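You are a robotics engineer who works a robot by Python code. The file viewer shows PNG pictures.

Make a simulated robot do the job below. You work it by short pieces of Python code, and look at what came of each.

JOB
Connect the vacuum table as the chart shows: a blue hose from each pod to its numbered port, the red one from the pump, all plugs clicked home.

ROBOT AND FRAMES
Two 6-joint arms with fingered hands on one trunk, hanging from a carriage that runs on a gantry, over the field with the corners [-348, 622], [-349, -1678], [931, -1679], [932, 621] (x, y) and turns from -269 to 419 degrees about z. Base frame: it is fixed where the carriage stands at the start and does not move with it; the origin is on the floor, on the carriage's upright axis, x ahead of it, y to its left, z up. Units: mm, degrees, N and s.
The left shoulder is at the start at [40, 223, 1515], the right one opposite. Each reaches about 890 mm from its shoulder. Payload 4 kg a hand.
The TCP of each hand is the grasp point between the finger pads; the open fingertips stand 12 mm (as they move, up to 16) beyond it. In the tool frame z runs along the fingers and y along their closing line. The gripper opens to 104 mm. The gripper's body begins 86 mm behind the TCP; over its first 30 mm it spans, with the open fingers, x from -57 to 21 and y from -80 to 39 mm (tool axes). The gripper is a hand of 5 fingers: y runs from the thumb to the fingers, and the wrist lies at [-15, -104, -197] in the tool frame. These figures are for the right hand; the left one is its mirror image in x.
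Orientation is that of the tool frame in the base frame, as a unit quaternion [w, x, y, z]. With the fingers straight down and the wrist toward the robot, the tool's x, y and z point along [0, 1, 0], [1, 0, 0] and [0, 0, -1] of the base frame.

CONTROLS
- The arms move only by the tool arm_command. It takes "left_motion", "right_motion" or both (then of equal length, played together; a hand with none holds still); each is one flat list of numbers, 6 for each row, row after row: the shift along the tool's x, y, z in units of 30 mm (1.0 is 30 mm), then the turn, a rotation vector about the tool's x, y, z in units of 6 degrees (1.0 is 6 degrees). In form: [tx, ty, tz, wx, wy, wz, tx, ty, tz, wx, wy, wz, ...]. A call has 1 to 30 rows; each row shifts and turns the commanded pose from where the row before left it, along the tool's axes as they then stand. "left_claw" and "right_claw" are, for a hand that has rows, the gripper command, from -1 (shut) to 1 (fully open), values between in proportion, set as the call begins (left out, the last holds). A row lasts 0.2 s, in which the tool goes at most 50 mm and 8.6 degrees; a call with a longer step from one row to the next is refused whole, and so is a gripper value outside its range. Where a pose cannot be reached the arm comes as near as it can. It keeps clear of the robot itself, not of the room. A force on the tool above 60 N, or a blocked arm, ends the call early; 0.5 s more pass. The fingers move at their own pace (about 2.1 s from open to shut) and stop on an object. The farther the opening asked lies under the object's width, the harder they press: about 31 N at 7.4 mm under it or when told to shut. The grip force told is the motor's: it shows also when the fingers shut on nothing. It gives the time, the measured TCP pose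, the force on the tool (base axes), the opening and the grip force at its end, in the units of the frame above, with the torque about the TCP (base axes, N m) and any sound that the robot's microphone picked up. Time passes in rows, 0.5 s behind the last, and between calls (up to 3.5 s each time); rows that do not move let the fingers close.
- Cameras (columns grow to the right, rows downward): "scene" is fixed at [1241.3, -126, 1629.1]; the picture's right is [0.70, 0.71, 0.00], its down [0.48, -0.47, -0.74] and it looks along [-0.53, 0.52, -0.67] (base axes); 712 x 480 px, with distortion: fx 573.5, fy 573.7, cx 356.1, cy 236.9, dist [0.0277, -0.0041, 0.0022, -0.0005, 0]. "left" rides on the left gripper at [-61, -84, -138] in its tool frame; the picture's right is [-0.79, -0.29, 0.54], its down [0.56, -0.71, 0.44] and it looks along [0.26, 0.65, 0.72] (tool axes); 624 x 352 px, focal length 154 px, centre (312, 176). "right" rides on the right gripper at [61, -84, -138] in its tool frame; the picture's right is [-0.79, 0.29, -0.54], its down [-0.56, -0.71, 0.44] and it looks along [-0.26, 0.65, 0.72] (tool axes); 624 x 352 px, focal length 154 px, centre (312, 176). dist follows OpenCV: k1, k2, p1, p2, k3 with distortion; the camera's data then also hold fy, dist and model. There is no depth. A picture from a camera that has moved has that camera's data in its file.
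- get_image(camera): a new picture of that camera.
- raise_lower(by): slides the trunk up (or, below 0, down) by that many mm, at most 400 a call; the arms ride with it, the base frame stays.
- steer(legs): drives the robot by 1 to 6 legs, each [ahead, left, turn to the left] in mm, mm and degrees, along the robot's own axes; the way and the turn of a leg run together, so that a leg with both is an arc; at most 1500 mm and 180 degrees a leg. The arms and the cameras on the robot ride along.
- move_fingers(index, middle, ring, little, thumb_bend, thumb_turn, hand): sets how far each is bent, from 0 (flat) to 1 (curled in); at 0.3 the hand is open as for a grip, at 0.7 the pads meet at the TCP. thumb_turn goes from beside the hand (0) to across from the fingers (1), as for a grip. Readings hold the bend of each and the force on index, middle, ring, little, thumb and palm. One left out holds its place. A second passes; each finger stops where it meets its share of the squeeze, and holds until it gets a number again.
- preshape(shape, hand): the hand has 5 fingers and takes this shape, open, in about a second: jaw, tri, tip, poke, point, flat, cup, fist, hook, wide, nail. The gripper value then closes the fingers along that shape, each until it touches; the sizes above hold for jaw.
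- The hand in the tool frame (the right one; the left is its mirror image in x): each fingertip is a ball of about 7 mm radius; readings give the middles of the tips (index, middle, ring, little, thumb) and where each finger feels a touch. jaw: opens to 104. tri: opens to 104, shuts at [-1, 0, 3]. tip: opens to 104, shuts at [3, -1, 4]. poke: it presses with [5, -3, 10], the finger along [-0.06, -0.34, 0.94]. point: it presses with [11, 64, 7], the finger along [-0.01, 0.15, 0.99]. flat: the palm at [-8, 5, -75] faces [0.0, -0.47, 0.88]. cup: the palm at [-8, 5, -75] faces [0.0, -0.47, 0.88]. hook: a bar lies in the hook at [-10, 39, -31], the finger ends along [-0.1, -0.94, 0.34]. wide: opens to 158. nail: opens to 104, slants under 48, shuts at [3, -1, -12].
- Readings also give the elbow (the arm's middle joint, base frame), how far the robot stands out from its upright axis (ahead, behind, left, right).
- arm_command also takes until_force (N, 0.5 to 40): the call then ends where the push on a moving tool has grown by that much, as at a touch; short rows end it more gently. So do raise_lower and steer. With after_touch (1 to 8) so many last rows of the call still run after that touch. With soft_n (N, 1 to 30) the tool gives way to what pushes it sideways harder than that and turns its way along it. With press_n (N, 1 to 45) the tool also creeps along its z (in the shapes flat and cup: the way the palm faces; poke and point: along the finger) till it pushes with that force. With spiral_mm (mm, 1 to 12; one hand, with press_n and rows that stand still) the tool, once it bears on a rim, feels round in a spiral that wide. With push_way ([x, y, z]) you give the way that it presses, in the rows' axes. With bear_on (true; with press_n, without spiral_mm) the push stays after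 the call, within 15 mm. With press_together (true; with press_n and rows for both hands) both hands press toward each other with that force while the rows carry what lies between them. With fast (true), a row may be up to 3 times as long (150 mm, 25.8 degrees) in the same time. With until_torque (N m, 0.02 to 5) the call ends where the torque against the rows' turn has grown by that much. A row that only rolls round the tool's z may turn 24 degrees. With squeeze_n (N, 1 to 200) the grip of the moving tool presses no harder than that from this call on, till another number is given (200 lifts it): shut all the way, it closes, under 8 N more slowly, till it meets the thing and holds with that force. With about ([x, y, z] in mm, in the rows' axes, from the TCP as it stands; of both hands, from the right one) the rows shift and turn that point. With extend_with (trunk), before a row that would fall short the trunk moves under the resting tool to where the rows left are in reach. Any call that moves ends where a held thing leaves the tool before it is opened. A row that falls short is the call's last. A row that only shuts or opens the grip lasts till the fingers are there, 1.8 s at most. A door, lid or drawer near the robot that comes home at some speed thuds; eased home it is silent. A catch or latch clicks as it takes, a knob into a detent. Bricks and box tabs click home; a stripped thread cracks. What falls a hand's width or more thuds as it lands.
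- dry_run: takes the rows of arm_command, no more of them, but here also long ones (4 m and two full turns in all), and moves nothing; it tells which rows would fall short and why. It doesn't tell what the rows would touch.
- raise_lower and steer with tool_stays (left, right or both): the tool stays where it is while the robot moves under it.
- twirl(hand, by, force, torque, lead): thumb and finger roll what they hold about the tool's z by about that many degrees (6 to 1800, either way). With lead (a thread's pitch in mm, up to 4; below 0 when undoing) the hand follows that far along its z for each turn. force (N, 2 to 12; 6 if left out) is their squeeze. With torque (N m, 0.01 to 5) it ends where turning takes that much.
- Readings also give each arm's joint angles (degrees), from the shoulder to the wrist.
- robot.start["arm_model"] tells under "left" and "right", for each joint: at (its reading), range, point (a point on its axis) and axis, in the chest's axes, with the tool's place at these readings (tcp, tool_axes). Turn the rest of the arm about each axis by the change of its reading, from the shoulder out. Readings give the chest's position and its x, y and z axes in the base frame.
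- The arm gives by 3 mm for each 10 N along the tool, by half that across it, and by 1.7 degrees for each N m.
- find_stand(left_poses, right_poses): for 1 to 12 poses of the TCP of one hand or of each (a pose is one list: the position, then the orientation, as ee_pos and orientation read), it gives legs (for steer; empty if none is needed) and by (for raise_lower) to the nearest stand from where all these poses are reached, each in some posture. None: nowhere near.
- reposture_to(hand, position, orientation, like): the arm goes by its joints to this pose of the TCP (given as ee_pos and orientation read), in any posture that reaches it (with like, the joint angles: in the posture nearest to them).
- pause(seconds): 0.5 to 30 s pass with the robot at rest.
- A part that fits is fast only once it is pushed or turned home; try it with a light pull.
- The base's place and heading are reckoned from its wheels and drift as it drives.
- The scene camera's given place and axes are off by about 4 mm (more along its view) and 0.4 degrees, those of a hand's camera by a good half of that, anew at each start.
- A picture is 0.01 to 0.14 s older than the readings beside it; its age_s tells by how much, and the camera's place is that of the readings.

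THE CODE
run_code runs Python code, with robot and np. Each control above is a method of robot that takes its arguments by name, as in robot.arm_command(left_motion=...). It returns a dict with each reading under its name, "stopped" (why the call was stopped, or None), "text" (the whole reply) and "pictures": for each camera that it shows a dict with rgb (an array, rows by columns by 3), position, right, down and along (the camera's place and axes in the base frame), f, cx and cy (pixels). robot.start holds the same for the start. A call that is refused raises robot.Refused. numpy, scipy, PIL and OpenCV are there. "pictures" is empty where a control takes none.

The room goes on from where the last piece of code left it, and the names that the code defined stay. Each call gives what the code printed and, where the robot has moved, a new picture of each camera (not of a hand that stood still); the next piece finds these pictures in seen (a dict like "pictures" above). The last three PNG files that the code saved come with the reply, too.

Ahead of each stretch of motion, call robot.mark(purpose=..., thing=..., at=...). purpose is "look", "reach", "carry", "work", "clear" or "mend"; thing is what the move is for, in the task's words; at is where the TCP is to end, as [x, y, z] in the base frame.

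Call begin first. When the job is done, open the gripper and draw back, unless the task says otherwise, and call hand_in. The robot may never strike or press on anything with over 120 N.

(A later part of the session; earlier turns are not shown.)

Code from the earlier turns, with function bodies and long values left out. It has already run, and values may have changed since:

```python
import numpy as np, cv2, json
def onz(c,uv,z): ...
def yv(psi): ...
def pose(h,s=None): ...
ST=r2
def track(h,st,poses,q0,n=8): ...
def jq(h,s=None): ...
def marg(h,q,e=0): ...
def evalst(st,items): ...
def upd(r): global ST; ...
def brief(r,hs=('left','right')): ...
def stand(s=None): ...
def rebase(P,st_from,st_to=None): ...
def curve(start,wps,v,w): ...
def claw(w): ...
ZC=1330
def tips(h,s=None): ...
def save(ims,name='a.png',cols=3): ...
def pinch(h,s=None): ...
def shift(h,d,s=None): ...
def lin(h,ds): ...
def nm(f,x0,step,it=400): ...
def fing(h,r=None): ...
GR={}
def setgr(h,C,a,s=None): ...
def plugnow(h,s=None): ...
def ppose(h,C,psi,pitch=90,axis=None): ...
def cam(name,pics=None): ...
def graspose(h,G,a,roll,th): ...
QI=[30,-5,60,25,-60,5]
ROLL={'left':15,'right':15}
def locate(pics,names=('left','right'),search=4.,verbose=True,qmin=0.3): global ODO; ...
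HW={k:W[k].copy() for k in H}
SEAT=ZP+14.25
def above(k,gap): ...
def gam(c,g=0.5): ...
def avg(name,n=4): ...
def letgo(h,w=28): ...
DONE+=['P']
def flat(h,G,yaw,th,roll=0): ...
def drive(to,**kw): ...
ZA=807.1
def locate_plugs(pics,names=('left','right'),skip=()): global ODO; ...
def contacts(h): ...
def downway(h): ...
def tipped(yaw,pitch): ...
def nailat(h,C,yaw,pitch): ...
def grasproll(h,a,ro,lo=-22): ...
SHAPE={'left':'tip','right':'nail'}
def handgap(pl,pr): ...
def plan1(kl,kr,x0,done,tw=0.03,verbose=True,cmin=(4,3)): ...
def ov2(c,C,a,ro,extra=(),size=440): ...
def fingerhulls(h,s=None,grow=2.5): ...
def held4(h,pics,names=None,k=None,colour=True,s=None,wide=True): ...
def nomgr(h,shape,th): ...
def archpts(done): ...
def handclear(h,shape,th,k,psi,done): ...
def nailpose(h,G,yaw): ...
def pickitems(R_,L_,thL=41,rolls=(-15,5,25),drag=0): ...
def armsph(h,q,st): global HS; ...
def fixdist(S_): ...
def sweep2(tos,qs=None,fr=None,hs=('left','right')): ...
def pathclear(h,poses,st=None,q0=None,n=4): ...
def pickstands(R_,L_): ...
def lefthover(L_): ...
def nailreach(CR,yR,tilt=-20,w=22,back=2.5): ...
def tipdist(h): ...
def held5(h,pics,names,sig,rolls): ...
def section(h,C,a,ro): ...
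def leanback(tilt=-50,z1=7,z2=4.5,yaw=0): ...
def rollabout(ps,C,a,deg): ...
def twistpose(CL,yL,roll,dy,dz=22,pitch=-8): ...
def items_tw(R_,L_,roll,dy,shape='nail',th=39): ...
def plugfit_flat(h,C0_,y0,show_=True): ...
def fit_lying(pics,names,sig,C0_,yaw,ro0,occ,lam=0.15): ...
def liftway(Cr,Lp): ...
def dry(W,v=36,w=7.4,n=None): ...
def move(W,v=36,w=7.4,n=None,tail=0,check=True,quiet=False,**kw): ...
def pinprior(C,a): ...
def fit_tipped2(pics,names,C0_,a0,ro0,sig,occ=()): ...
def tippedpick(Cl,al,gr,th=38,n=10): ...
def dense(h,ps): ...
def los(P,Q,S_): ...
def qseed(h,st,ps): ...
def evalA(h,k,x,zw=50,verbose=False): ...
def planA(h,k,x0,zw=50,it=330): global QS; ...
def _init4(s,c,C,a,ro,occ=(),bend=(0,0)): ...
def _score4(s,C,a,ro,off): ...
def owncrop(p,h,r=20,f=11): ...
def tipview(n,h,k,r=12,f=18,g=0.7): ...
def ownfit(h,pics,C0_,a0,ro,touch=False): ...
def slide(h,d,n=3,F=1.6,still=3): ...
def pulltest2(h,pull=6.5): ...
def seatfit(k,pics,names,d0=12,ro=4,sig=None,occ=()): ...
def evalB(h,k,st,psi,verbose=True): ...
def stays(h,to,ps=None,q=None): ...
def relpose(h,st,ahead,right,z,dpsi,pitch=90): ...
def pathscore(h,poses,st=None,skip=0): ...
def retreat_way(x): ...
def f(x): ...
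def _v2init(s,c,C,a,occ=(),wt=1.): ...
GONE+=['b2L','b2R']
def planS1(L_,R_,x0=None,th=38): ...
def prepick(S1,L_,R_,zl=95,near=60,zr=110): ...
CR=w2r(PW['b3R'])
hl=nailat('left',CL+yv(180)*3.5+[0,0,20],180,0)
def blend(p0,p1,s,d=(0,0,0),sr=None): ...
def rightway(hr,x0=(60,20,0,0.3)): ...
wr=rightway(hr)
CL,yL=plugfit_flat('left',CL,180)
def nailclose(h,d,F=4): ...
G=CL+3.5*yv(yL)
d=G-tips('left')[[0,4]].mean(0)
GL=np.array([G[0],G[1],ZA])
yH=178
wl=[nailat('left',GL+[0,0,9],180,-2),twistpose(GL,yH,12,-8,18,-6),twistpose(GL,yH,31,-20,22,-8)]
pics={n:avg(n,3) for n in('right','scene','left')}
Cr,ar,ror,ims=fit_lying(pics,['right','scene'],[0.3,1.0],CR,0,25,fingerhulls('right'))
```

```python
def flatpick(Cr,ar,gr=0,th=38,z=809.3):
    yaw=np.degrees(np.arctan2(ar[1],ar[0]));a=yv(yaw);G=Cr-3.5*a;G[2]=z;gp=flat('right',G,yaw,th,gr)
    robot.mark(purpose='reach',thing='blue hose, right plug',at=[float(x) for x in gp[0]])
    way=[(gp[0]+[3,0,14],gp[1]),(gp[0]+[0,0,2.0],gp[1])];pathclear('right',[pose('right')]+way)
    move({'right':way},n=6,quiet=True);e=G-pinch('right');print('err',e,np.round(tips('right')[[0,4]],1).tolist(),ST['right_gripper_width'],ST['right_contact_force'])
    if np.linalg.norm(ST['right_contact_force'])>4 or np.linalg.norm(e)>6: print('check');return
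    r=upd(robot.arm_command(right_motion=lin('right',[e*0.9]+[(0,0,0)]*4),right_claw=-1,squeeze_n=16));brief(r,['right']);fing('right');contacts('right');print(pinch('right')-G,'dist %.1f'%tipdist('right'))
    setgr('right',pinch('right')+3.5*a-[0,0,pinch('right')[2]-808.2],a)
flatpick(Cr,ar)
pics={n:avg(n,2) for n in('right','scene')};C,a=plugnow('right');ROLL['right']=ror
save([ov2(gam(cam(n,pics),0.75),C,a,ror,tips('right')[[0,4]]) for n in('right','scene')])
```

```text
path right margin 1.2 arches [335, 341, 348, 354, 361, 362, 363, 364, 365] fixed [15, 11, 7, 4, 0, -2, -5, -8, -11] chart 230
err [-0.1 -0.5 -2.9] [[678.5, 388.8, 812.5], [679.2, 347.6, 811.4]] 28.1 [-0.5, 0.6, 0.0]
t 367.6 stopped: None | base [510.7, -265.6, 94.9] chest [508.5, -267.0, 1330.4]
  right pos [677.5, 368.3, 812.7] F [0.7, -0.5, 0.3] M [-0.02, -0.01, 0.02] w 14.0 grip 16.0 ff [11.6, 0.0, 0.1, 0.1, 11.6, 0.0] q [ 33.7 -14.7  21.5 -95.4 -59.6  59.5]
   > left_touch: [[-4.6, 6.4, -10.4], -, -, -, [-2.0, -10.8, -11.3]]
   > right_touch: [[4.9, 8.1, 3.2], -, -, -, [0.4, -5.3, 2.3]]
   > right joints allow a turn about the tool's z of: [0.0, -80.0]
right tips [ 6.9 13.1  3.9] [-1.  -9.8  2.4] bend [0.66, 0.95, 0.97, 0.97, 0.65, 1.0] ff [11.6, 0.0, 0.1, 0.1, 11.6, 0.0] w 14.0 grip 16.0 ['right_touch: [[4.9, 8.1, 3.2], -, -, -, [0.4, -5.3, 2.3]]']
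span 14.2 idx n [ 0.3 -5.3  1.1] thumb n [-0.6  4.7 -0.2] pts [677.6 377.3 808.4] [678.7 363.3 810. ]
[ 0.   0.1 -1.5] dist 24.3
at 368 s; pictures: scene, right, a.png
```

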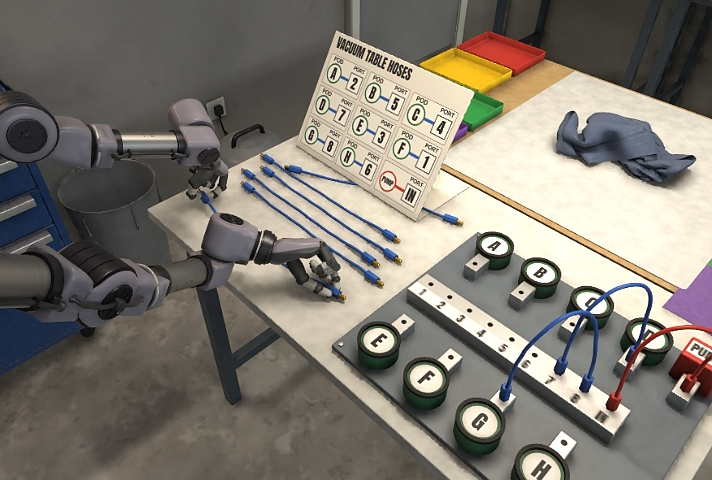

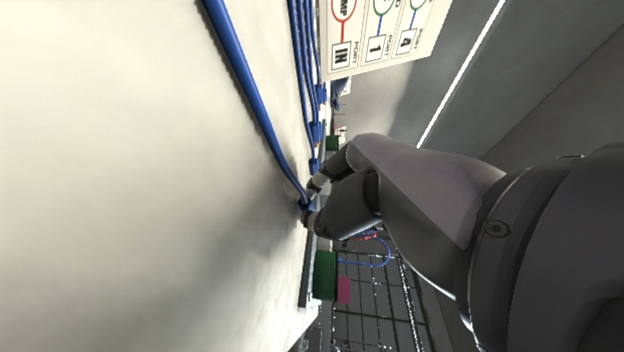

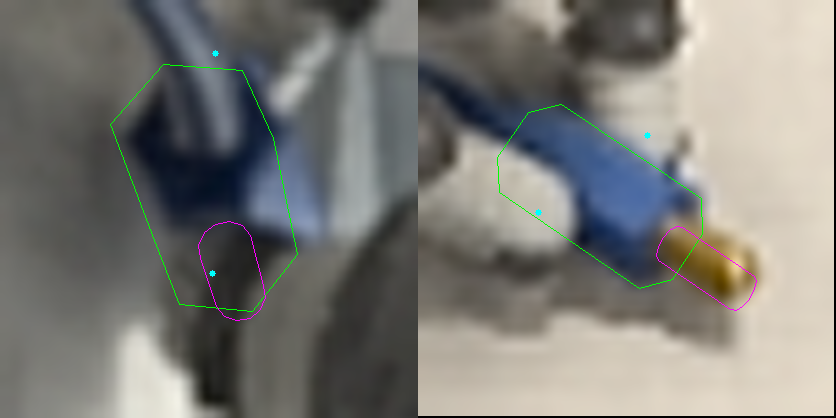

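```python
C,a,ims=held4('right',pics,['right','scene']);setgr('right',C,a);save(ims)
Lx,Ly=CL[0],CL[1]
def liftway2(Lx,y,psi=97): return [shift('right',[0,0,12]),ppose('right',(Lx+398,y,850),92,22),ppose('right',(Lx+385,y,890),psi-1,48),ppose('right',(Lx+350,y,922),psi,70)]
wr=liftway2(Lx,C[1]);t=track('right',stand(),[pose('right')]+wr,jq('right'),3)
for q in t: print(np.round(q[:6]),'%.1f'%marg('right',q[:6],q[6]))
pathclear('right',[pose('right')]+wr)
```

```text
C [681.9 369.6 811. ] axis [99. 13. -1.] roll 34 bend [-0.4 -1.1] offs [ 0.1 -0.  -0.7  0.7] score 151
fit C [682.1 370.  810.1] axis [99. 14.  4.] roll 34 offs [ 0.  -0.  -0.3  0.7] score 188 | alts [(204, [0.2, 0.2, -0.4]), (208, [-0.0, -0.1, 0.0]), (196, [-0.3, -0.3, -0.7]), (181, [0.2, 0.1, -0.5])]
  tool C [-0.5  1.6  5.3] axis [-62.  22.  76.] back 3.8 off [-0.1  1.1 -1.2] tilt 92.5 
[ 34. -15.  20. -96. -60.  61.] 3.0
[ 34. -15.  22. -95. -60.  59.] 2.4
[ 33. -15.  24. -95. -60.  57.] 1.9
[ 32. -15.  26. -94. -60.  56.] 1.4
[ 31. -16.  37. -80. -59.  43.] -0.1
[ 31. -16.  44. -66. -61.  33.] -0.2
[ 33. -16.  49. -53. -65.  25.] 1.0
[ 32. -15.  59. -41. -68.  17.] 1.5
[ 31. -13.  66. -29. -72.  12.] 3.3
[ 31. -10.  72. -17. -77.   9.] 6.0
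[ 32.  -9.  74.  -8. -80.  10.] 7.9
[ 32.  -7.  77.   1. -82.  11.] 10.0
[ 33.  -5.  78.   9. -84.  13.] 10.4
 path right margin -0.3 arches [366, 365, 365, 364, 364, 359, 352, 346, 340, 336, 333, 330, 327, 330, 332, 332, 331] fixed [-15, -12, -9, -6, -3, 3, 10, 16, 22, 33, 43, 53, 64, 72, 81, 89, 98] chart 229
at 368 s; pictures: a.png
```

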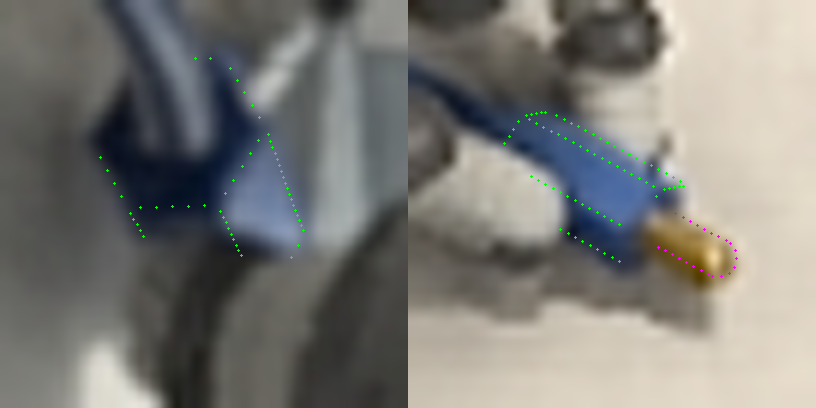

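```python
def liftway2(Lx,y,psi=98): return [shift('right',[0,0,10]),ppose('right',(Lx+400,y,846),psi+1,24),ppose('right',(Lx+385,y,888),psi,50),ppose('right',(Lx+350,y,922),psi-1,70)]
wr=liftway2(Lx,C[1]);pathclear('right',[pose('right')]+wr)
robot.mark(purpose='clear',thing='blue hose, left plug',at=[float(x) for x in lefthover(CL)[0]])
move({'left':[twistpose(GL,yH,16,-14,14,-5),twistpose(GL,yH,4,-12,3.5,-1)]},v=14,w=5.5);
letgo('left',22)
pics={n:avg(n,1) for n in('left',)};save([owncrop(pics,'left',r=30,f=8)])
```

```text
path right margin -0.6 arches [366, 365, 365, 365, 364, 358, 351, 344, 338, 334, 331, 328, 326, 328, 331, 331, 331] fixed [-15, -12, -10, -7, -5, 1, 7, 12, 19, 29, 40, 51, 62, 71, 80, 89, 98] chart 229
t 369.6 stopped: None | base [510.7, -265.7, 94.9] chest [508.5, -266.9, 1330.5]
  left pos [270.6, 359.1, 796.5] F [-0.9, -0.4, 0.0] M [0.02, 0.02, -0.01] w 11.6 grip 4.9 ff [3.9, 0.0, 0.0, 0.0, 3.9, 0.0] q [ 28.8 -11.   53.5 -23.5 -48.3  21. ]
   > left_touch: [[-4.6, 5.1, -10.5], -, -, -, [-2.7, -11.3, -12.3]]
   > right_touch: [[4.5, 6.8, 3.6], -, -, -, [0.3, -6.3, 1.0]]
   > left joints allow a turn about the tool's z of: [70.0, -50.0]
open 21.3 371.1
at 371 s; pictures: scene, left, a.png
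```

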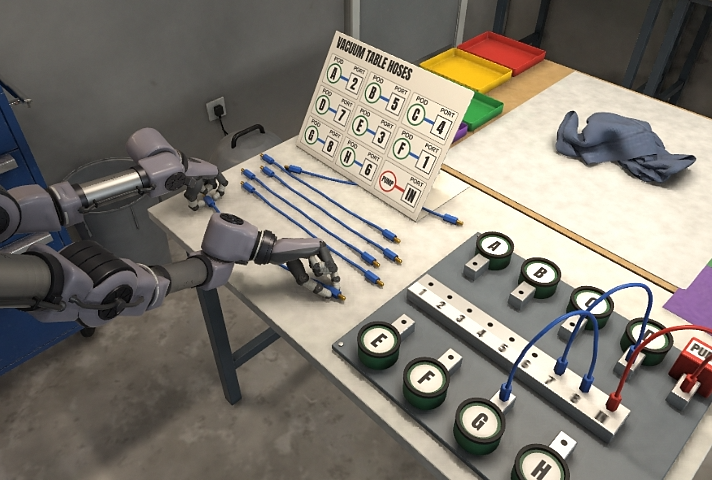

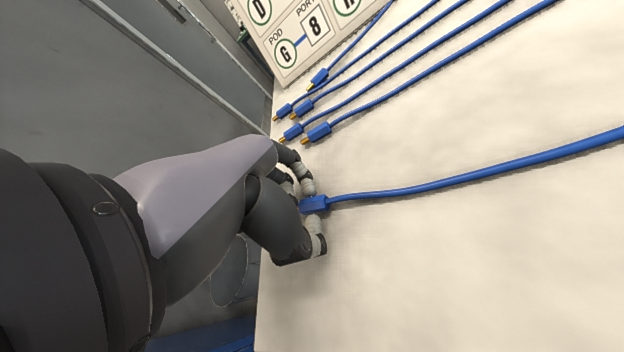

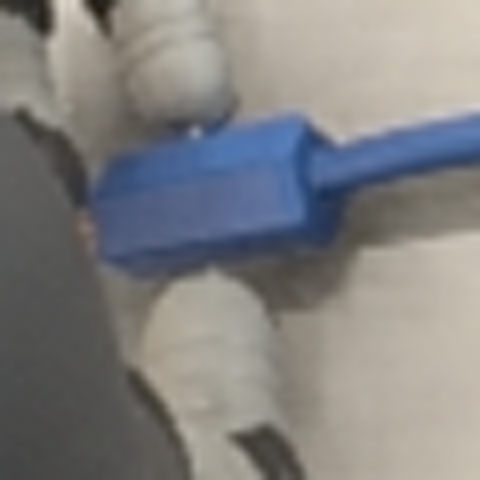

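```python
best=[]
for dx in(400,405):
 for dy in(0,10):
  for ps in(90,95,100):
   for z,pt in((846,24),(836,24),(840,32)):
    w=[shift('right',[0,0,8]),ppose('right',(Lx+dx,C[1]+dy,z),ps,pt),ppose('right',(Lx+385,C[1]+dy,884),97,52),ppose('right',(Lx+350,C[1],922),97,70)]
    t=track('right',stand(),[pose('right')]+w,jq('right'),4);best.append((round(min(marg('right',q[:6],q[6]) for q in t),1),dx,dy,ps,z,pt))
print(sorted(best,reverse=True)[:14])
```

```text
[(np.float64(1.1), 405, 10, 90, 836, 24), (np.float64(1.0), 400, 10, 90, 836, 24), (np.float64(0.9), 405, 10, 90, 846, 24), (np.float64(0.8), 405, 10, 95, 836, 24), (np.float64(0.8), 400, 10, 90, 846, 24), (np.float64(0.7), 405, 10, 90, 840, 32), (np.float64(0.6), 400, 10, 95, 836, 24), (np.float64(0.6), 400, 10, 90, 840, 32), (np.float64(0.5), 405, 10, 95, 846, 24), (np.float64(0.5), 405, 10, 95, 840, 32), (np.float64(0.5), 405, 0, 90, 836, 24), (np.float64(0.4), 405, 10, 100, 836, 24), (np.float64(0.4), 400, 10, 95, 840, 32), (np.float64(0.4), 400, 0, 90, 836, 24)]
at 371 s; pictures: none, as the robot has not moved
```

```python
def liftway2(Lx,y): return [shift('right',[0,0,8]),ppose('right',(Lx+402,y+8,838),92,25),ppose('right',(Lx+385,y+8,884),96,52),ppose('right',(Lx+350,y,922),97,70)]
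wr=liftway2(Lx,C[1]);lh=lefthover(CL);wl=[shift('left',[0,0,30]),lh]
pathclear('right',[pose('right')]+wr);pathclear('left',[pose('left')]+wl)
robot.mark(purpose='carry',thing='blue hose, right plug: lift it',at=[float(x) for x in wr[-1][0]])
move({'right':wr,'left':wl},v=26,w=6,right_claw=-1,squeeze_n=18);fing('right');print('dist %.1f'%tipdist('right'))
upd(robot.preshape(shape='tip',hand='left'));SHAPE['left']='tip'
pics={n:avg(n,2) for n in('left','right','scene')}
save([pics['scene']['rgb'],pics['left']['rgb'],pics['right']['rgb'],owncrop(pics,'right')],cols=2)
```

```text
path right margin 0.7 arches [366, 365, 365, 365, 365, 357, 349, 341, 333, 330, 327, 325, 323, 325, 329, 330, 331] fixed [-15, -13, -11, -9, -7, -2, 2, 6, 11, 22, 34, 46, 58, 68, 78, 88, 98] chart 221
 path left margin 4.0 arches [671, 671, 671, 672, 672, 677, 684, 690, 697] fixed [-14, -7, 0, 7, 15, 34, 53, 73, 92] chart 236
t 374.4 stopped: None | base [510.6, -265.6, 94.9] chest [508.3, -267.0, 1330.4]
  right pos [629.8, 371.3, 928.6] F [0.3, 0.0, -1.1] M [-0.01, -0.02, -0.01] w 13.3 grip 18.2 ff [16.0, 0.0, 0.1, 0.0, 15.9, 0.0] q [ 33.   -4.6  78.    9.3 -84.   12.8]
  left pos [271.6, 388.4, 905.7] F [0.2, 0.8, 0.1] M [0.0, -0.03, 0.0] w 21.2 grip 0.0 ff [0.1, 0.0, 0.0, 0.0, 0.1, 0.0] q [ 34.2 -10.3  66.5 -13.1 -64.8  14.1]
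   > right_touch: [[5.3, 7.8, 2.9], -, -, -, [2.2, -5.6, 2.0]]
   > left joints allow a turn about the tool's z of: [80.0, -70.0]
   > right joints allow a turn about the tool's z of: [90.0, -70.0]
right tips [ 7.6 11.7  3.8] [  1.5 -11.2   2.6] bend [0.67, 1.0, 1.0, 1.0, 0.66, 1.0] ff [16.0, 0.0, 0.1, 0.0, 15.9, 0.0] w 13.3 grip 18.2 ['right_touch: [[5.3, 7.8, 2.9], -, -, -, [2.2, -5.6, 2.0]]']
dist 23.7
at 378 s; pictures: scene, right, left, a.png
```

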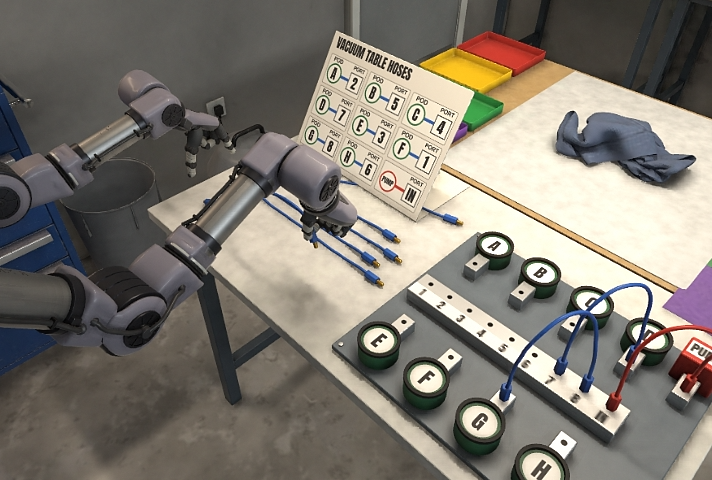

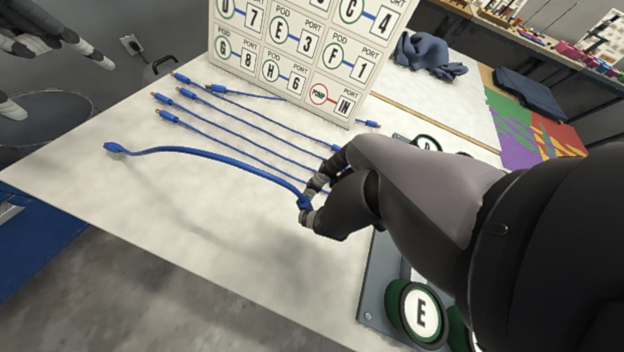

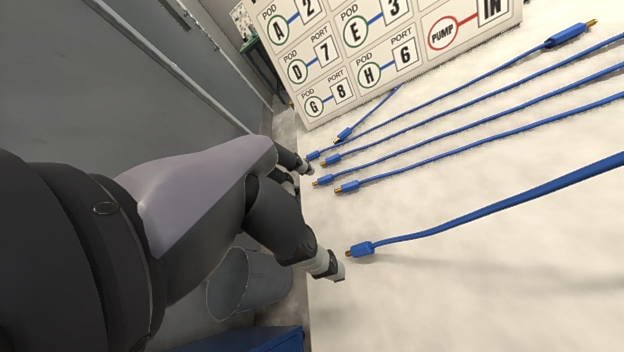

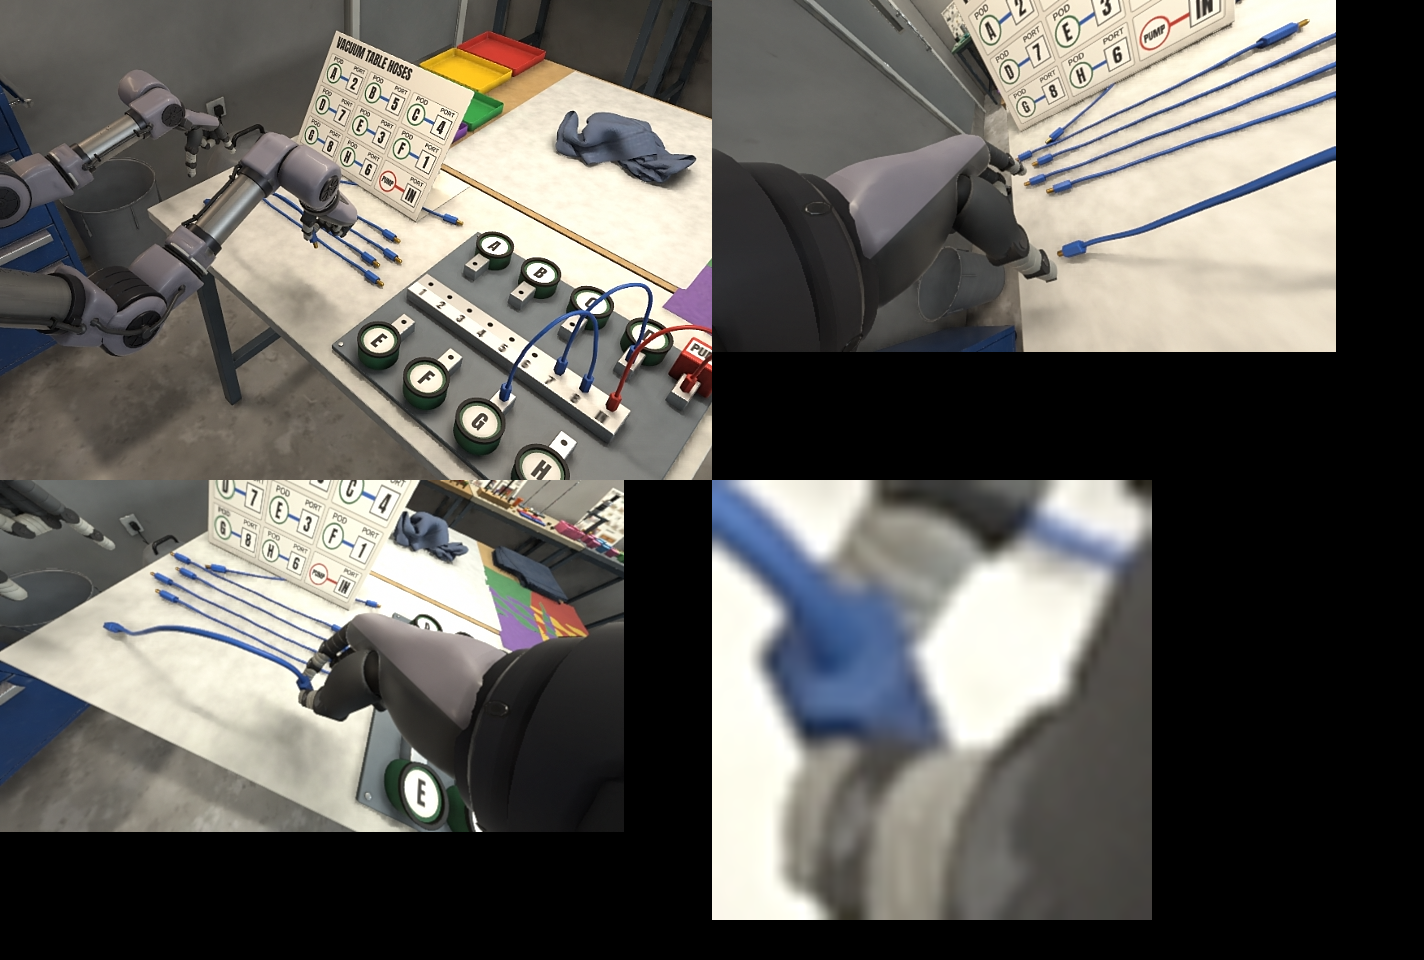

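```python
c=cam('left',pics);P0=onz(c,(362,248),814);print(P0)
Cl,al,rol,ims=fit_tipped2(pics,['left','right'],P0,tipped(180,25),30,[0.3,0.6],fingerhulls('left'))
save(ims)
def tipposes(Cl,al,gr,th=38):
    G=Cl-4.5*al;G[2]=max(G[2],809.6+19*np.sin(np.radians(abs(gr))) if abs(gr)<20 else G[2]);return [graspose('left',G+[3,1,34],al,gr,th+6),graspose('left',G,al,gr,th)]
gr=grasproll('left',al,rol)
for g in(gr,gr*0.5,0):
    for th in(38,44):
        m,q=evalst(stand(),[('left',tipposes(Cl,al,g,th),jq('left'))]);print('%.0f'%g,th,'%.1f'%m,np.round(q[-1]))
```

```text
[291.4 355.  814. ]
C [290.1 354.6 814.6] axis [-90.  -4. -44.] roll 24 bend [-0.1 -2.4] offs [ 0.  -0.1 -0.3  1.2] score 494
fit C [289.6 354.2 814.3] axis [-90.  -3. -43.] roll 21 offs [-0.1 -0.1 -0.2  0.9] score 438 | alts [(432, [-0.0, -0.0, -0.0]), (425, [-0.1, -0.0, -0.0]), (406, [0.3, 0.0, 0.4]), (426, [0.0, -0.1, -0.2])]
pitch 25 yaw -178 grasp roll 9
9 38 -2.1 [ 33. -18.  40. -57. -53.  28.]
9 44 -0.8 [ 33. -17.  44. -48. -54.  24.]
4 38 -3.2 [ 31. -18.  42. -61. -51.  33.]
4 44 -2.1 [ 30. -18.  46. -52. -52.  28.]
0 38 -4.2 [ 29. -18.  43. -66. -50.  39.]
0 44 -3.2 [ 28. -18.  48. -56. -49.  34.]
at 378 s; pictures: a.png
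```

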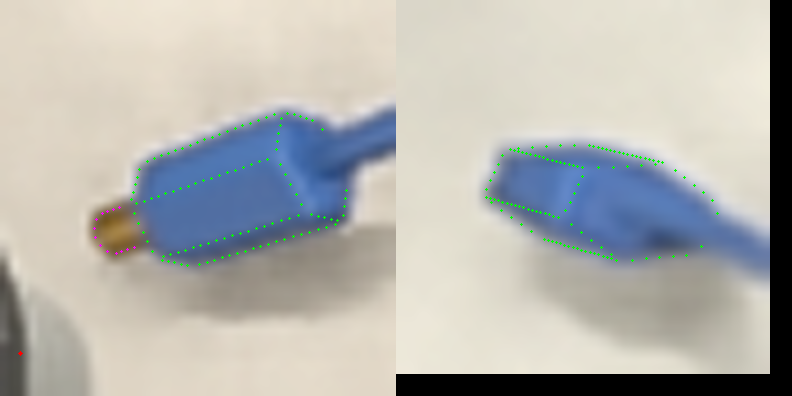

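```python
def planS2(Cl,al,gr):
    s0=stand();tp=tipposes(Cl,al,gr);pr=pose('right');ql,qr=jq('left'),jq('right')
    def ev(x):
        st=(x[0],x[1],x[2],ZC);return evalst(st,[('left',tp,ql)]),evalst(st,[('right',[pr],qr)])
    def f(x):
        (ml,q),(mr,_)=ev(x);return -min(ml,3.5)-min(mr,3)+0.005*np.hypot(x[0]-s0[0],x[1]-s0[1])+0.02*abs(x[2]-s0[2])+0.3*max(0,20-q[-1][2])
    o=nm(f,[Cl[0]+235,Cl[1]-640,89],[20,20,3],140);(ml,q),(mr,q2)=ev(o.x);print(np.round(o.x,1),'%.1f %.1f'%(ml,mr),np.round(q[-1]),np.round(q2[0]));return (*o.x,ZC)
S2=planS2(Cl,al,gr);stays('right',S2)
old=dict(GR);GR['left']=nomgr('left','tip',38)
print(QI)
for x0 in ([900,-120,75,70,90],[900,-60,60,50,70],[920,-150,85,80,110]):
    x=plan1('6','H',x0,DONE)
GR.update(old)
```

```text
[ 519.9 -295.    94.8] 3.5 11.6 [ 41. -16.  27. -58. -50.  34.] [ 38.  -5.  69.   9. -80.  13.]
 stays right margin 10.3 chart 264 arches 332
[30, -5, 60, 25, -60, 5]
[909. -53.  78.  29.  67.] marg 7.3 10.4 clear 9 7 gap 119 twist 0 [ 49.5 -12.5  32.   37.1 -79.1 -31.5] [  0.6  -1.1 106.3  24.  -72.2  28.6]
[920. -64.  80.  34.  61.] marg 7.5 8.1 clear 9 7 gap 123 twist 0 [ 49.  -12.9  32.7  36.7 -76.7 -28.6] [ -1.   -3.5 107.3  17.6 -69.   34.6]
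[ 901. -112.   61.   24.  109.] marg 7.2 7.0 clear 7 7 gap 93 twist 37 [ 51.7   5.7  29.1  49.  -80.8 -35.1] [ 53.  -12.9  25.3  35.7 -78.  -27.8]
at 378 s; pictures: none, as the robot has not moved
```

```python
S2=(530,-296,93.3,ZC);print(evalst(S2,[('left',tipposes(Cl,al,gr),jq('left'))]))
robot.mark(purpose='reach',thing='blue hose, left plug',at=[float(x) for x in tipposes(Cl,al,gr)[1][0]])
drive(S2,tool_stays='right')
pics={n:avg(n,2) for n in('left','right')}
locate_plugs(pics,skip=GONE+['b3L','b3R'])
Cl,al,rol,ims=fit_tipped2(pics,['left','right'],Cl,al,rol,[0.3,0.6],fingerhulls('left'));save(ims)
gr=grasproll('left',al,rol);print(evalst(stand(),[('left',tipposes(Cl,al,gr),jq('left'))]));pathclear('left',[pose('left')]+tipposes(Cl,al,gr))
```

```text
(np.float64(4.989885296538828), [array([ 37.7, -14.4,  44.1, -43.1, -57.1,  20.1]), array([ 39.5, -14. ,  30.9, -54.8, -50.4,  30.8])])
t 380.2 stopped: None | base [529.9, -300.7, 93.3] chest [530.0, -296.1, 1330.8]
   > right_touch: [[5.9, 8.5, 3.1], -, -, -, [2.8, -6.0, 2.5]]
[ 530.  -296.1   93.2 1330.8]
ODO [-2.54, 3.98, 0.04] lb5L(0.8,2.4) lb6R(0.4,0.2) lb7R(0.6,0.4) lb8R(0.1,1.0) rb5L(-2.0,1.5) rb6L(-1.4,0.9) rb7L(-2.0,1.5)
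C [291.1 354.  816.5] axis [-86.  -6. -50.] roll 32 bend [ 0.7 -2.8] offs [ 0.3 -0.1 -0.6  0.4] score 346
fit C [291.4 353.6 816.9] axis [-88.  -5. -48.] roll 16 offs [ 0.2 -0.1 -0.8  0.2] score 352 | alts [(345, [-0.2, -0.2, 0.2]), (349, [-0.0, 0.0, -0.0]), (294, [-0.1, -0.3, -0.3]), (330, [-1.1, -0.7, -0.3])]
pitch 29 yaw -177 grasp roll 14
(np.float64(7.653524916730925), [array([ 41.2, -13.3,  41.8, -35.2, -60.9,  15.4]), array([ 42.8, -13.4,  29.2, -45.6, -53. ,  23.8])])
 path left margin 7.0 arches [667, 652, 637, 621, 607, 603, 600, 597, 595] fixed [77, 64, 51, 38, 25, 16, 8, 0, -8] chart 238
at 382 s; pictures: scene, left, a.png
```

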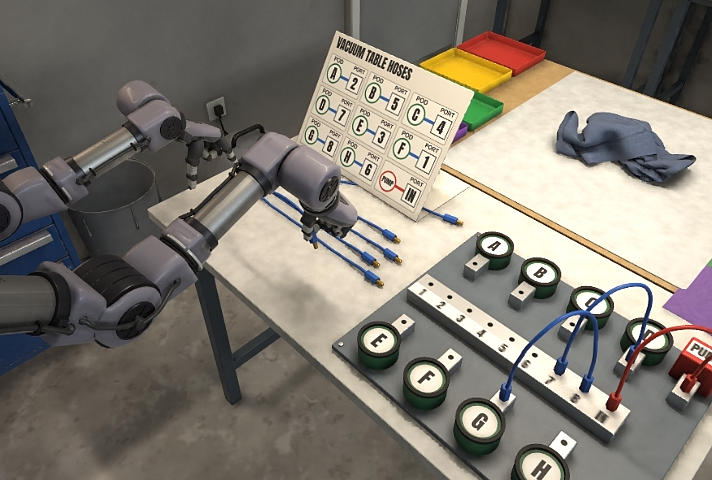

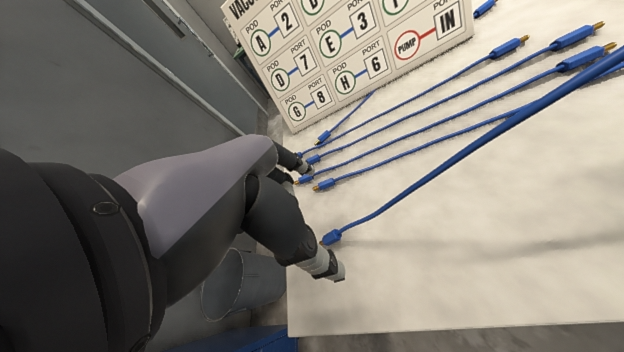

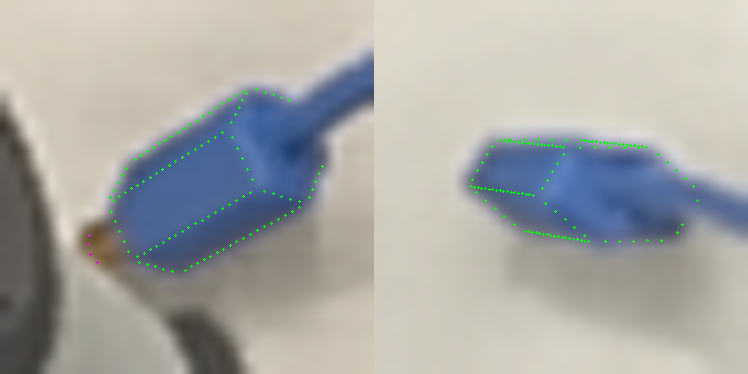

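```python
Cl=Cl-[0.3,0,0.9];al=tipped(-177.3,27.5);gr=11.5
tippedpick(Cl,al,gr)
```

```text
err [ 0.4 -0.3 -2.7] [[294.6, 372.9, 817.9], [295.1, 334.4, 824.3]] 22.4 [0.1, -0.4, 0.6]
t 388.1 stopped: None | base [529.9, -300.8, 93.3] chest [530.3, -296.3, 1330.8]
  left pos [293.5, 355.3, 824.4] F [-0.8, -0.7, -0.2] M [0.01, 0.0, -0.01] w 10.8 grip 14.1 ff [12.3, 0.0, 0.1, 0.1, 12.2, 0.0] q [ 41.1 -13.8  30.4 -49.7 -52.1  27.2]
   > left_touch: [[-4.9, 6.6, 3.6], -, -, -, [0.0, -6.8, 2.3]]
   > right_touch: [[6.2, 8.4, 3.0], -, -, -, [2.0, -6.2, 1.8]]
   > left joints allow a turn about the tool's z of: [50.0, -20.0]
left tips [-6.  10.8  4.8] [  2.5 -11.6   1.8] bend [0.68, 0.97, 0.99, 0.99, 0.66, 1.0] ff [12.3, 0.0, 0.1, 0.1, 12.2, 0.0] w 10.8 grip 14.1 ['left_touch: [[-4.9, 6.6, 3.6], -, -, -, [0.0, -6.8, 2.3]]']
span 14.3 idx n [ 0.2 -4.1  1.9] thumb n [ 1.3  4.9 -1.9] pts [295.4 361.8 818.5] [293.6 348.3 822.9]
[-0.1  0.6  1.6] dist 24.1
at 388 s; pictures: scene, left, a.png
```

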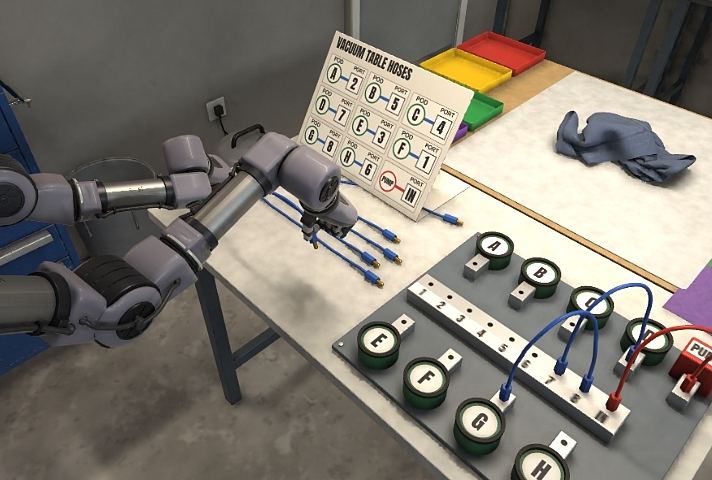

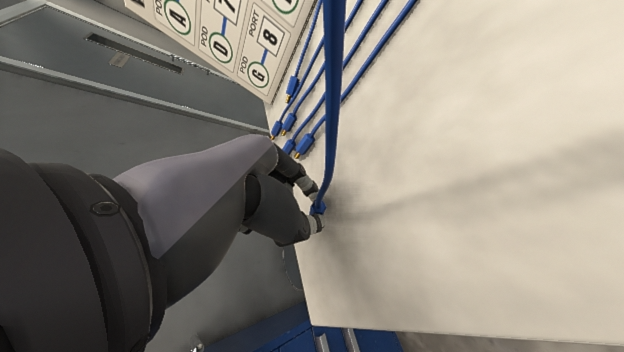

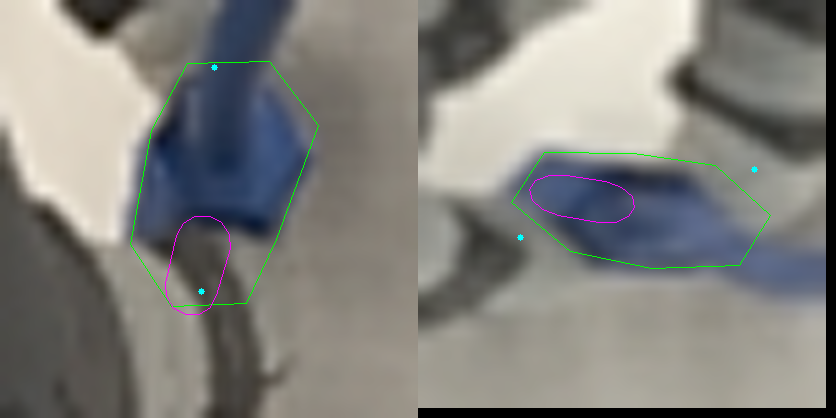

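```python
ROLL['left']=rol
x=plan1('6','H',[909,-53,78,29,67],DONE);ST3=(x[0],x[1],x[2],ZC);psL,psR=x[3],x[4]
for pL,pR in((psL,psR),(45,75),(55,80),(60,90)):
    out=[]
    for h,k,p in(('left','6',pL),('right','H',pR)):
        m,q=evalB(h,k,ST3,p)
    print()
```

```text
[918. -59.  79.  31.  65.] marg 7.4 8.1 clear 9 7 gap 120 twist -0 [ 47.9 -11.9  35.3  36.9 -79.7 -29.8] [  0.4  -3.5 106.2  20.6 -71.3  29.9]
(np.float64(917.9523884879684), np.float64(-58.692081949274325), np.float64(78.6734277260112), 1330) 30.77221216257592 marg 8.4 clear 9 arches 17 chart 256 [ 47.9 -11.9  35.3  36.9 -79.7 -29.8]
(np.float64(917.9523884879684), np.float64(-58.692081949274325), np.float64(78.6734277260112), 1330) 64.63703996878561 marg 8.4 clear 7 arches 54 chart 555 [  0.4  -3.5 106.2  20.6 -71.3  29.9]

(np.float64(917.9523884879684), np.float64(-58.692081949274325), np.float64(78.6734277260112), 1330) 45 marg 3.4 clear 9 arches 22 chart 265 [ 35.2 -13.1  57.6  31.6 -78.7 -14.7]
(np.float64(917.9523884879684), np.float64(-58.692081949274325), np.float64(78.6734277260112), 1330) 75 marg 10.5 clear 7 arches 47 chart 551 [  3.9   0.3 103.3  29.6 -75.8  21.9]

(np.float64(917.9523884879684), np.float64(-58.692081949274325), np.float64(78.6734277260112), 1330) 55 marg -0.4 clear 9 arches 25 chart 279 [ 29.  -14.7  67.   26.7 -75.4  -5.8]
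(np.float64(917.9523884879684), np.float64(-58.692081949274325), np.float64(78.6734277260112), 1330) 80 marg 9.9 clear 7 arches 44 chart 550 [  5.7   1.7 101.4  33.3 -78.   17.9]

(np.float64(917.9523884879684), np.float64(-58.692081949274325), np.float64(78.6734277260112), 1330) 60 marg -2.3 clear 9 arches 27 chart 287 [ 26.3 -15.7  70.7  23.8 -73.4  -1.6]
(np.float64(917.9523884879684), np.float64(-58.692081949274325), np.float64(78.6734277260112), 1330) 90 marg 8.4 clear 7 arches 40 chart 547 [  9.8   3.7  96.9  39.6 -82.9   9.6]
at 388 s; pictures: none, as the robot has not moved
```

```python
ST3=(912,-62,79,ZC);psL,psR=33,70
cl=rebase(ppose('left',(HW['6'][0]-25,HW['6'][1]-35,SEAT+75),psL+8),ST3);cr=rebase(ppose('right',(HW['H'][0]+5,HW['H'][1]-60,SEAT+85),psR),ST3)
Cn=plugnow('left')[0];print(cl[0],cr[0],Cn)
wl=[shift('left',[2,0,12]),ppose('left',(Cn[0]+32,Cn[1]-4,862),91,52),ppose('left',(Cn[0]+115,Cn[1]-45,905),76,78),cl]
wr=[blend(pose('right'),cr,0.3,(0,0,0),0.5),cr]
ql=pathclear('left',[pose('left')]+wl);qr=pathclear('right',[pose('right')]+wr)
sweep2(ST3,{'left':ql,'right':qr})
def spans(W,**kw):
    cv={h:curve(pose(h),W[h],36,7.4) for h in W};out=[]
    for t in np.linspace(0,1,9):
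        c={h:cv[h][0](t) for h in W};P={h:c[h][0]+c[h][1]@GR[h][0] for h in W};A={h:c[h][1]@GR[h][1] for h in W}
        out.append((int(np.linalg.norm(P['left']-P['right'])),int(np.degrees(np.arcsin(-A['left'][2]))),int(np.degrees(np.arcsin(-A['right'][2]))),int(handgap(c['left'],c['right']))))
    print('span,pitchL,pitchR,gap',out)
spans({'left':wl,'right':wr})
```

```text
[499.3 238.  935.2] [677.9 143.8 944.6] [291.  354.2 817.6]
 path left margin 1.0 arches [593, 592, 591, 590, 590, 599, 612, 627, 644, 652, 658, 645, 624, 599, 575, 552, 529] fixed [-6, -3, 0, 2, 5, 13, 22, 30, 39, 50, 61, 72, 84, 90, 97, 103, 110] chart 238
 path right margin 8.7 arches [331, 325, 321, 317, 316, 318, 325, 337, 355] fixed [98, 100, 101, 103, 105, 108, 111, 121, 141] chart 263
 sweep left chart 254 arches [529, 488, 446, 405, 364, 324, 284, 244, 206, 169] min 32 fixed 73
 sweep right chart 452 arches [355, 317, 280, 243, 207, 172, 140, 112, 77, 50] min 43 fixed 87
code232:12: RuntimeWarning: invalid value encountered in arcsin
  out.append((int(np.linalg.norm(P['left']-P['right'])),int(np.degrees(np.arcsin(-A['left'][2]))),int(np.degrees(np.arcsin(-A['right'][2]))),int(handgap(c['left'],c['right']))))
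Traceback (most recent call last):
  File "code232", line 14, in <module>
    spans({'left':wl,'right':wr})
    ~~~~~^^^^^^^^^^^^^^^^^^^^^^^^
  File "code232", line 12, in spans
    out.append((int(np.linalg.norm(P['left']-P['right'])),int(np.degrees(np.arcsin(-A['left'][2]))),int(np.degrees(np.arcsin(-A['right'][2]))),int(handgap(c['left'],c['right']))))
                                                          ~~~^^^^^^^^^^^^^^^^^^^^^^^^^^^^^^^^^^^^^^
ValueError: cannot convert float NaN to integer
at 388 s; pictures: none, as the robot has not moved
```

```python
def spans(W,**kw):
    cv={h:curve(pose(h),W[h],36,7.4) for h in W};out=[];pt=lambda a:int(np.degrees(np.arcsin(np.clip(-a[2],-1,1))))
    for t in np.linspace(0,1,9):
        c={h:cv[h][0](t) for h in W};P={h:c[h][0]+c[h][1]@GR[h][0] for h in W};A={h:c[h][1]@GR[h][1] for h in W}
        out.append((int(np.linalg.norm(P['left']-P['right'])),pt(A['left']),pt(A['right']),int(handgap(c['left'],c['right']))))
    print('span,pitchL,pitchR,gap',out)
spans({'left':wl,'right':wr})
```

```text
span,pitchL,pitchR,gap [(354, 27, 69, 190), (343, 35, 73, 204), (337, 45, 78, 225), (327, 55, 80, 246), (310, 64, 82, 263), (286, 73, 84, 259), (261, 80, 86, 233), (231, 85, 88, 200), (194, 90, 90, 161)]
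at 388 s; pictures: none, as the robot has not moved
```

```python
robot.mark(purpose='carry',thing='blue hose to pod H and port 6',at=[float(x) for x in ppose('left',above('6',9),psL)[0]])
move({'left':wl,'right':wr},v=30,w=6.5,left_claw=-1,right_claw=-1,squeeze_n=20);print('dist %.1f %.1f'%(tipdist('left'),tipdist('right')))
pics={n:avg(n,3) for n in('left','right','scene')}
CLh,aLh,i1=held4('left',pics);CRh,aRh,i2=held4('right',pics)
save(i1+i2,cols=2)
```

```text
t 391.4 stopped: None | base [529.9, -300.8, 93.3] chest [530.2, -296.3, 1330.8]
  left pos [500.7, 237.3, 934.4] F [-0.5, -0.8, 0.0] M [0.03, 0.01, -0.01] w 10.4 grip 20.2 ff [20.1, 0.0, 0.0, 0.0, 20.1, 0.1] q [ 30.1 -15.4  79.5  29.7 -96.3  -9.3]
  right pos [677.3, 144.9, 945.1] F [0.2, -0.9, 0.2] M [-0.01, -0.02, -0.02] w 11.9 grip 20.1 ff [17.6, 0.1, 0.0, 0.0, 17.6, 0.1] q [ -3.9   5.2 126.8  29.6 -86.1  36.4]
   > left_touch: [[-5.2, 7.2, 3.4], -, -, -, [-2.1, -7.0, 1.7]]
   > right_touch: [[5.9, 8.3, 3.1], -, -, -, [1.0, -5.8, 2.4]]
   > left joints allow a turn about the tool's z of: [60.0, 0.0]
   > right joints allow a turn about the tool's z of: [40.0, -130.0]
dist 24.1 22.3
C [504.2 234.9 931.3] axis [   0.   -2. -100.] roll 30 bend [-0.1  1.7] offs [-0.  -0.1 -0.2  0.3] score 252
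fit C [503.7 234.7 931. ] axis [  -2.   -1. -100.] roll 15 offs [ 0.1 -0.1 -0.1  0.2] score 346 | alts [(342, [0.9, -0.2, 0.2]), (354, [-0.0, -0.0, 0.0]), (331, [0.8, 0.1, -0.6]), (343, [0.8, 0.2, -0.3])]
  tool C [-1.   0.1  5.1] axis [61. 12. 79.] back 2.6 off [-0.1 -0.5  0. ] tilt 1.1 
C [670.6 145.4 942.4] axis [  -3.   -6. -100.] roll 69 bend [1.2 0.8] offs [-0.  -0.1  0.2  0.1] score 497
fit C [670.2 145.  942. ] axis [  -3.   -7. -100.] roll 67 offs [ 0.  -0.1  0.2  0.1] score 407 | alts [(405, [-0.0, -0.0, -0.0]), (402, [-0.4, 0.1, -0.0]), (391, [0.2, 0.4, 0.3]), (389, [-0.1, -0.1, -0.4])]
  tool C [3.4 0.1 6.9] axis [-61.  16.  77.] back 3.2 off [ 2.2  1.4 -0.2] tilt 4.1
at 391 s; pictures: scene, right, left, a.png
```

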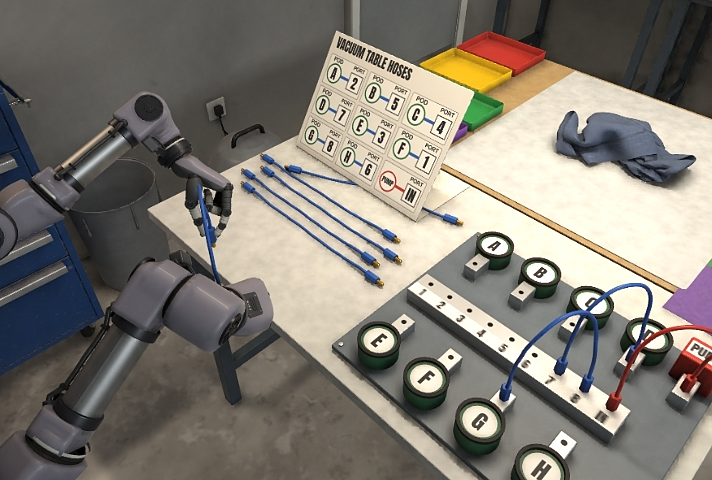

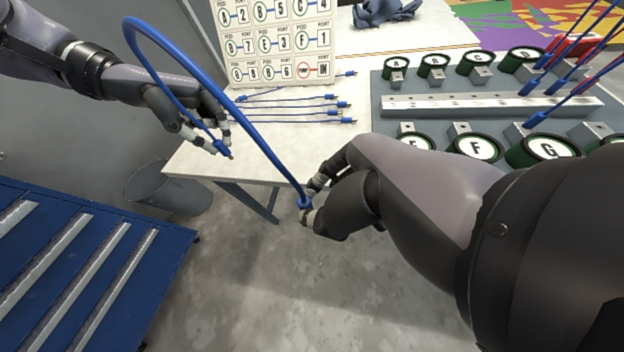

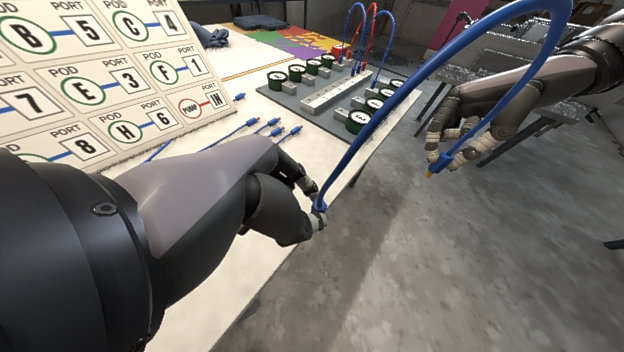

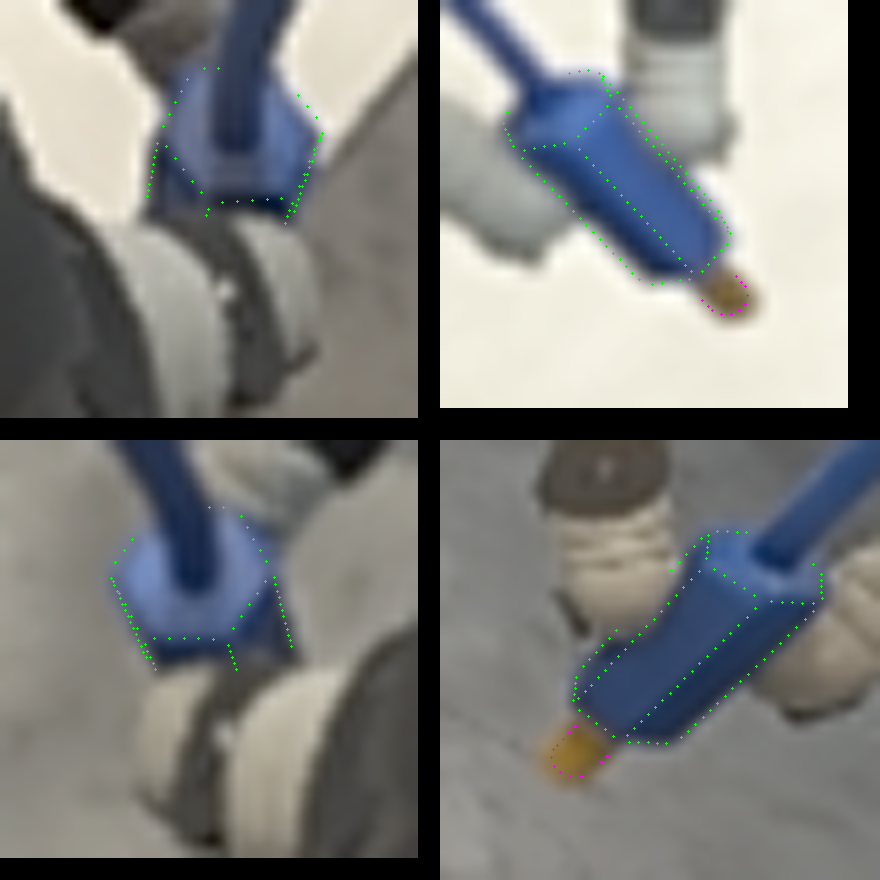

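```python
setgr('left',CLh,aLh);setgr('right',CRh,aRh)
sweep2(ST3)
drive(ST3);print('dist %.1f %.1f'%(tipdist('left'),tipdist('right')),ST['left_contact_force'],ST['right_contact_force'])
pics={n:avg(n,2) for n in('left','right','scene')}
locate(pics,search=7);locate(pics)
print(plugnow('left'),plugnow('right'))
```

```text
sweep left chart 256 arches [527, 485, 444, 403, 362, 321, 281, 242, 203, 166] min 30 fixed 72
 sweep right chart 453 arches [355, 318, 281, 244, 207, 173, 141, 112, 78, 51] min 44 fixed 88
t 394.5 stopped: None | base [916.6, -58.0, 78.2] chest [916.6, -59.1, 1330.9]
   > left_touch: [[-4.8, 6.8, 4.0], -, -, -, [-1.6, -7.7, 1.5]]
   > right_touch: [[6.0, 7.9, 2.6], -, -, -, [0.6, -7.1, 2.5]]
[ 916.6  -59.1   78.4 1330.9]
dist 23.0 22.3 [-0.4, 0.2, -0.6] [-0.5, 0.0, 0.2]
ODO [-0.82, -0.88, -0.06] l4(-0.1,-0.2) lF(-0.7,0.3) lH(-0.2,0.5) r2(0.4,-0.3) r3(0.3,-0.4) r5(0.4,-0.3) r6(0.2,0.2) rC(0.5,0.4) rP(1.0,2.2) rE(0.2,-0.3) rF(0.1,-0.2)
ODO [-0.73, -0.79, -0.08] l4(-0.0,-0.2) lF(-0.6,0.3) lH(-0.2,0.4) r3(0.4,-0.4) r5(0.5,-0.3) r6(0.3,0.1) rC(0.6,0.3) rE(0.3,-0.3) rF(0.2,-0.2)
(array([1027.4,  459.7,  930.5]), array([-0., -0., -1.])) (array([1165.2,  329.5,  943. ]), array([-0. , -0.1, -1. ]))
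at 394 s; pictures: scene, right, left
```

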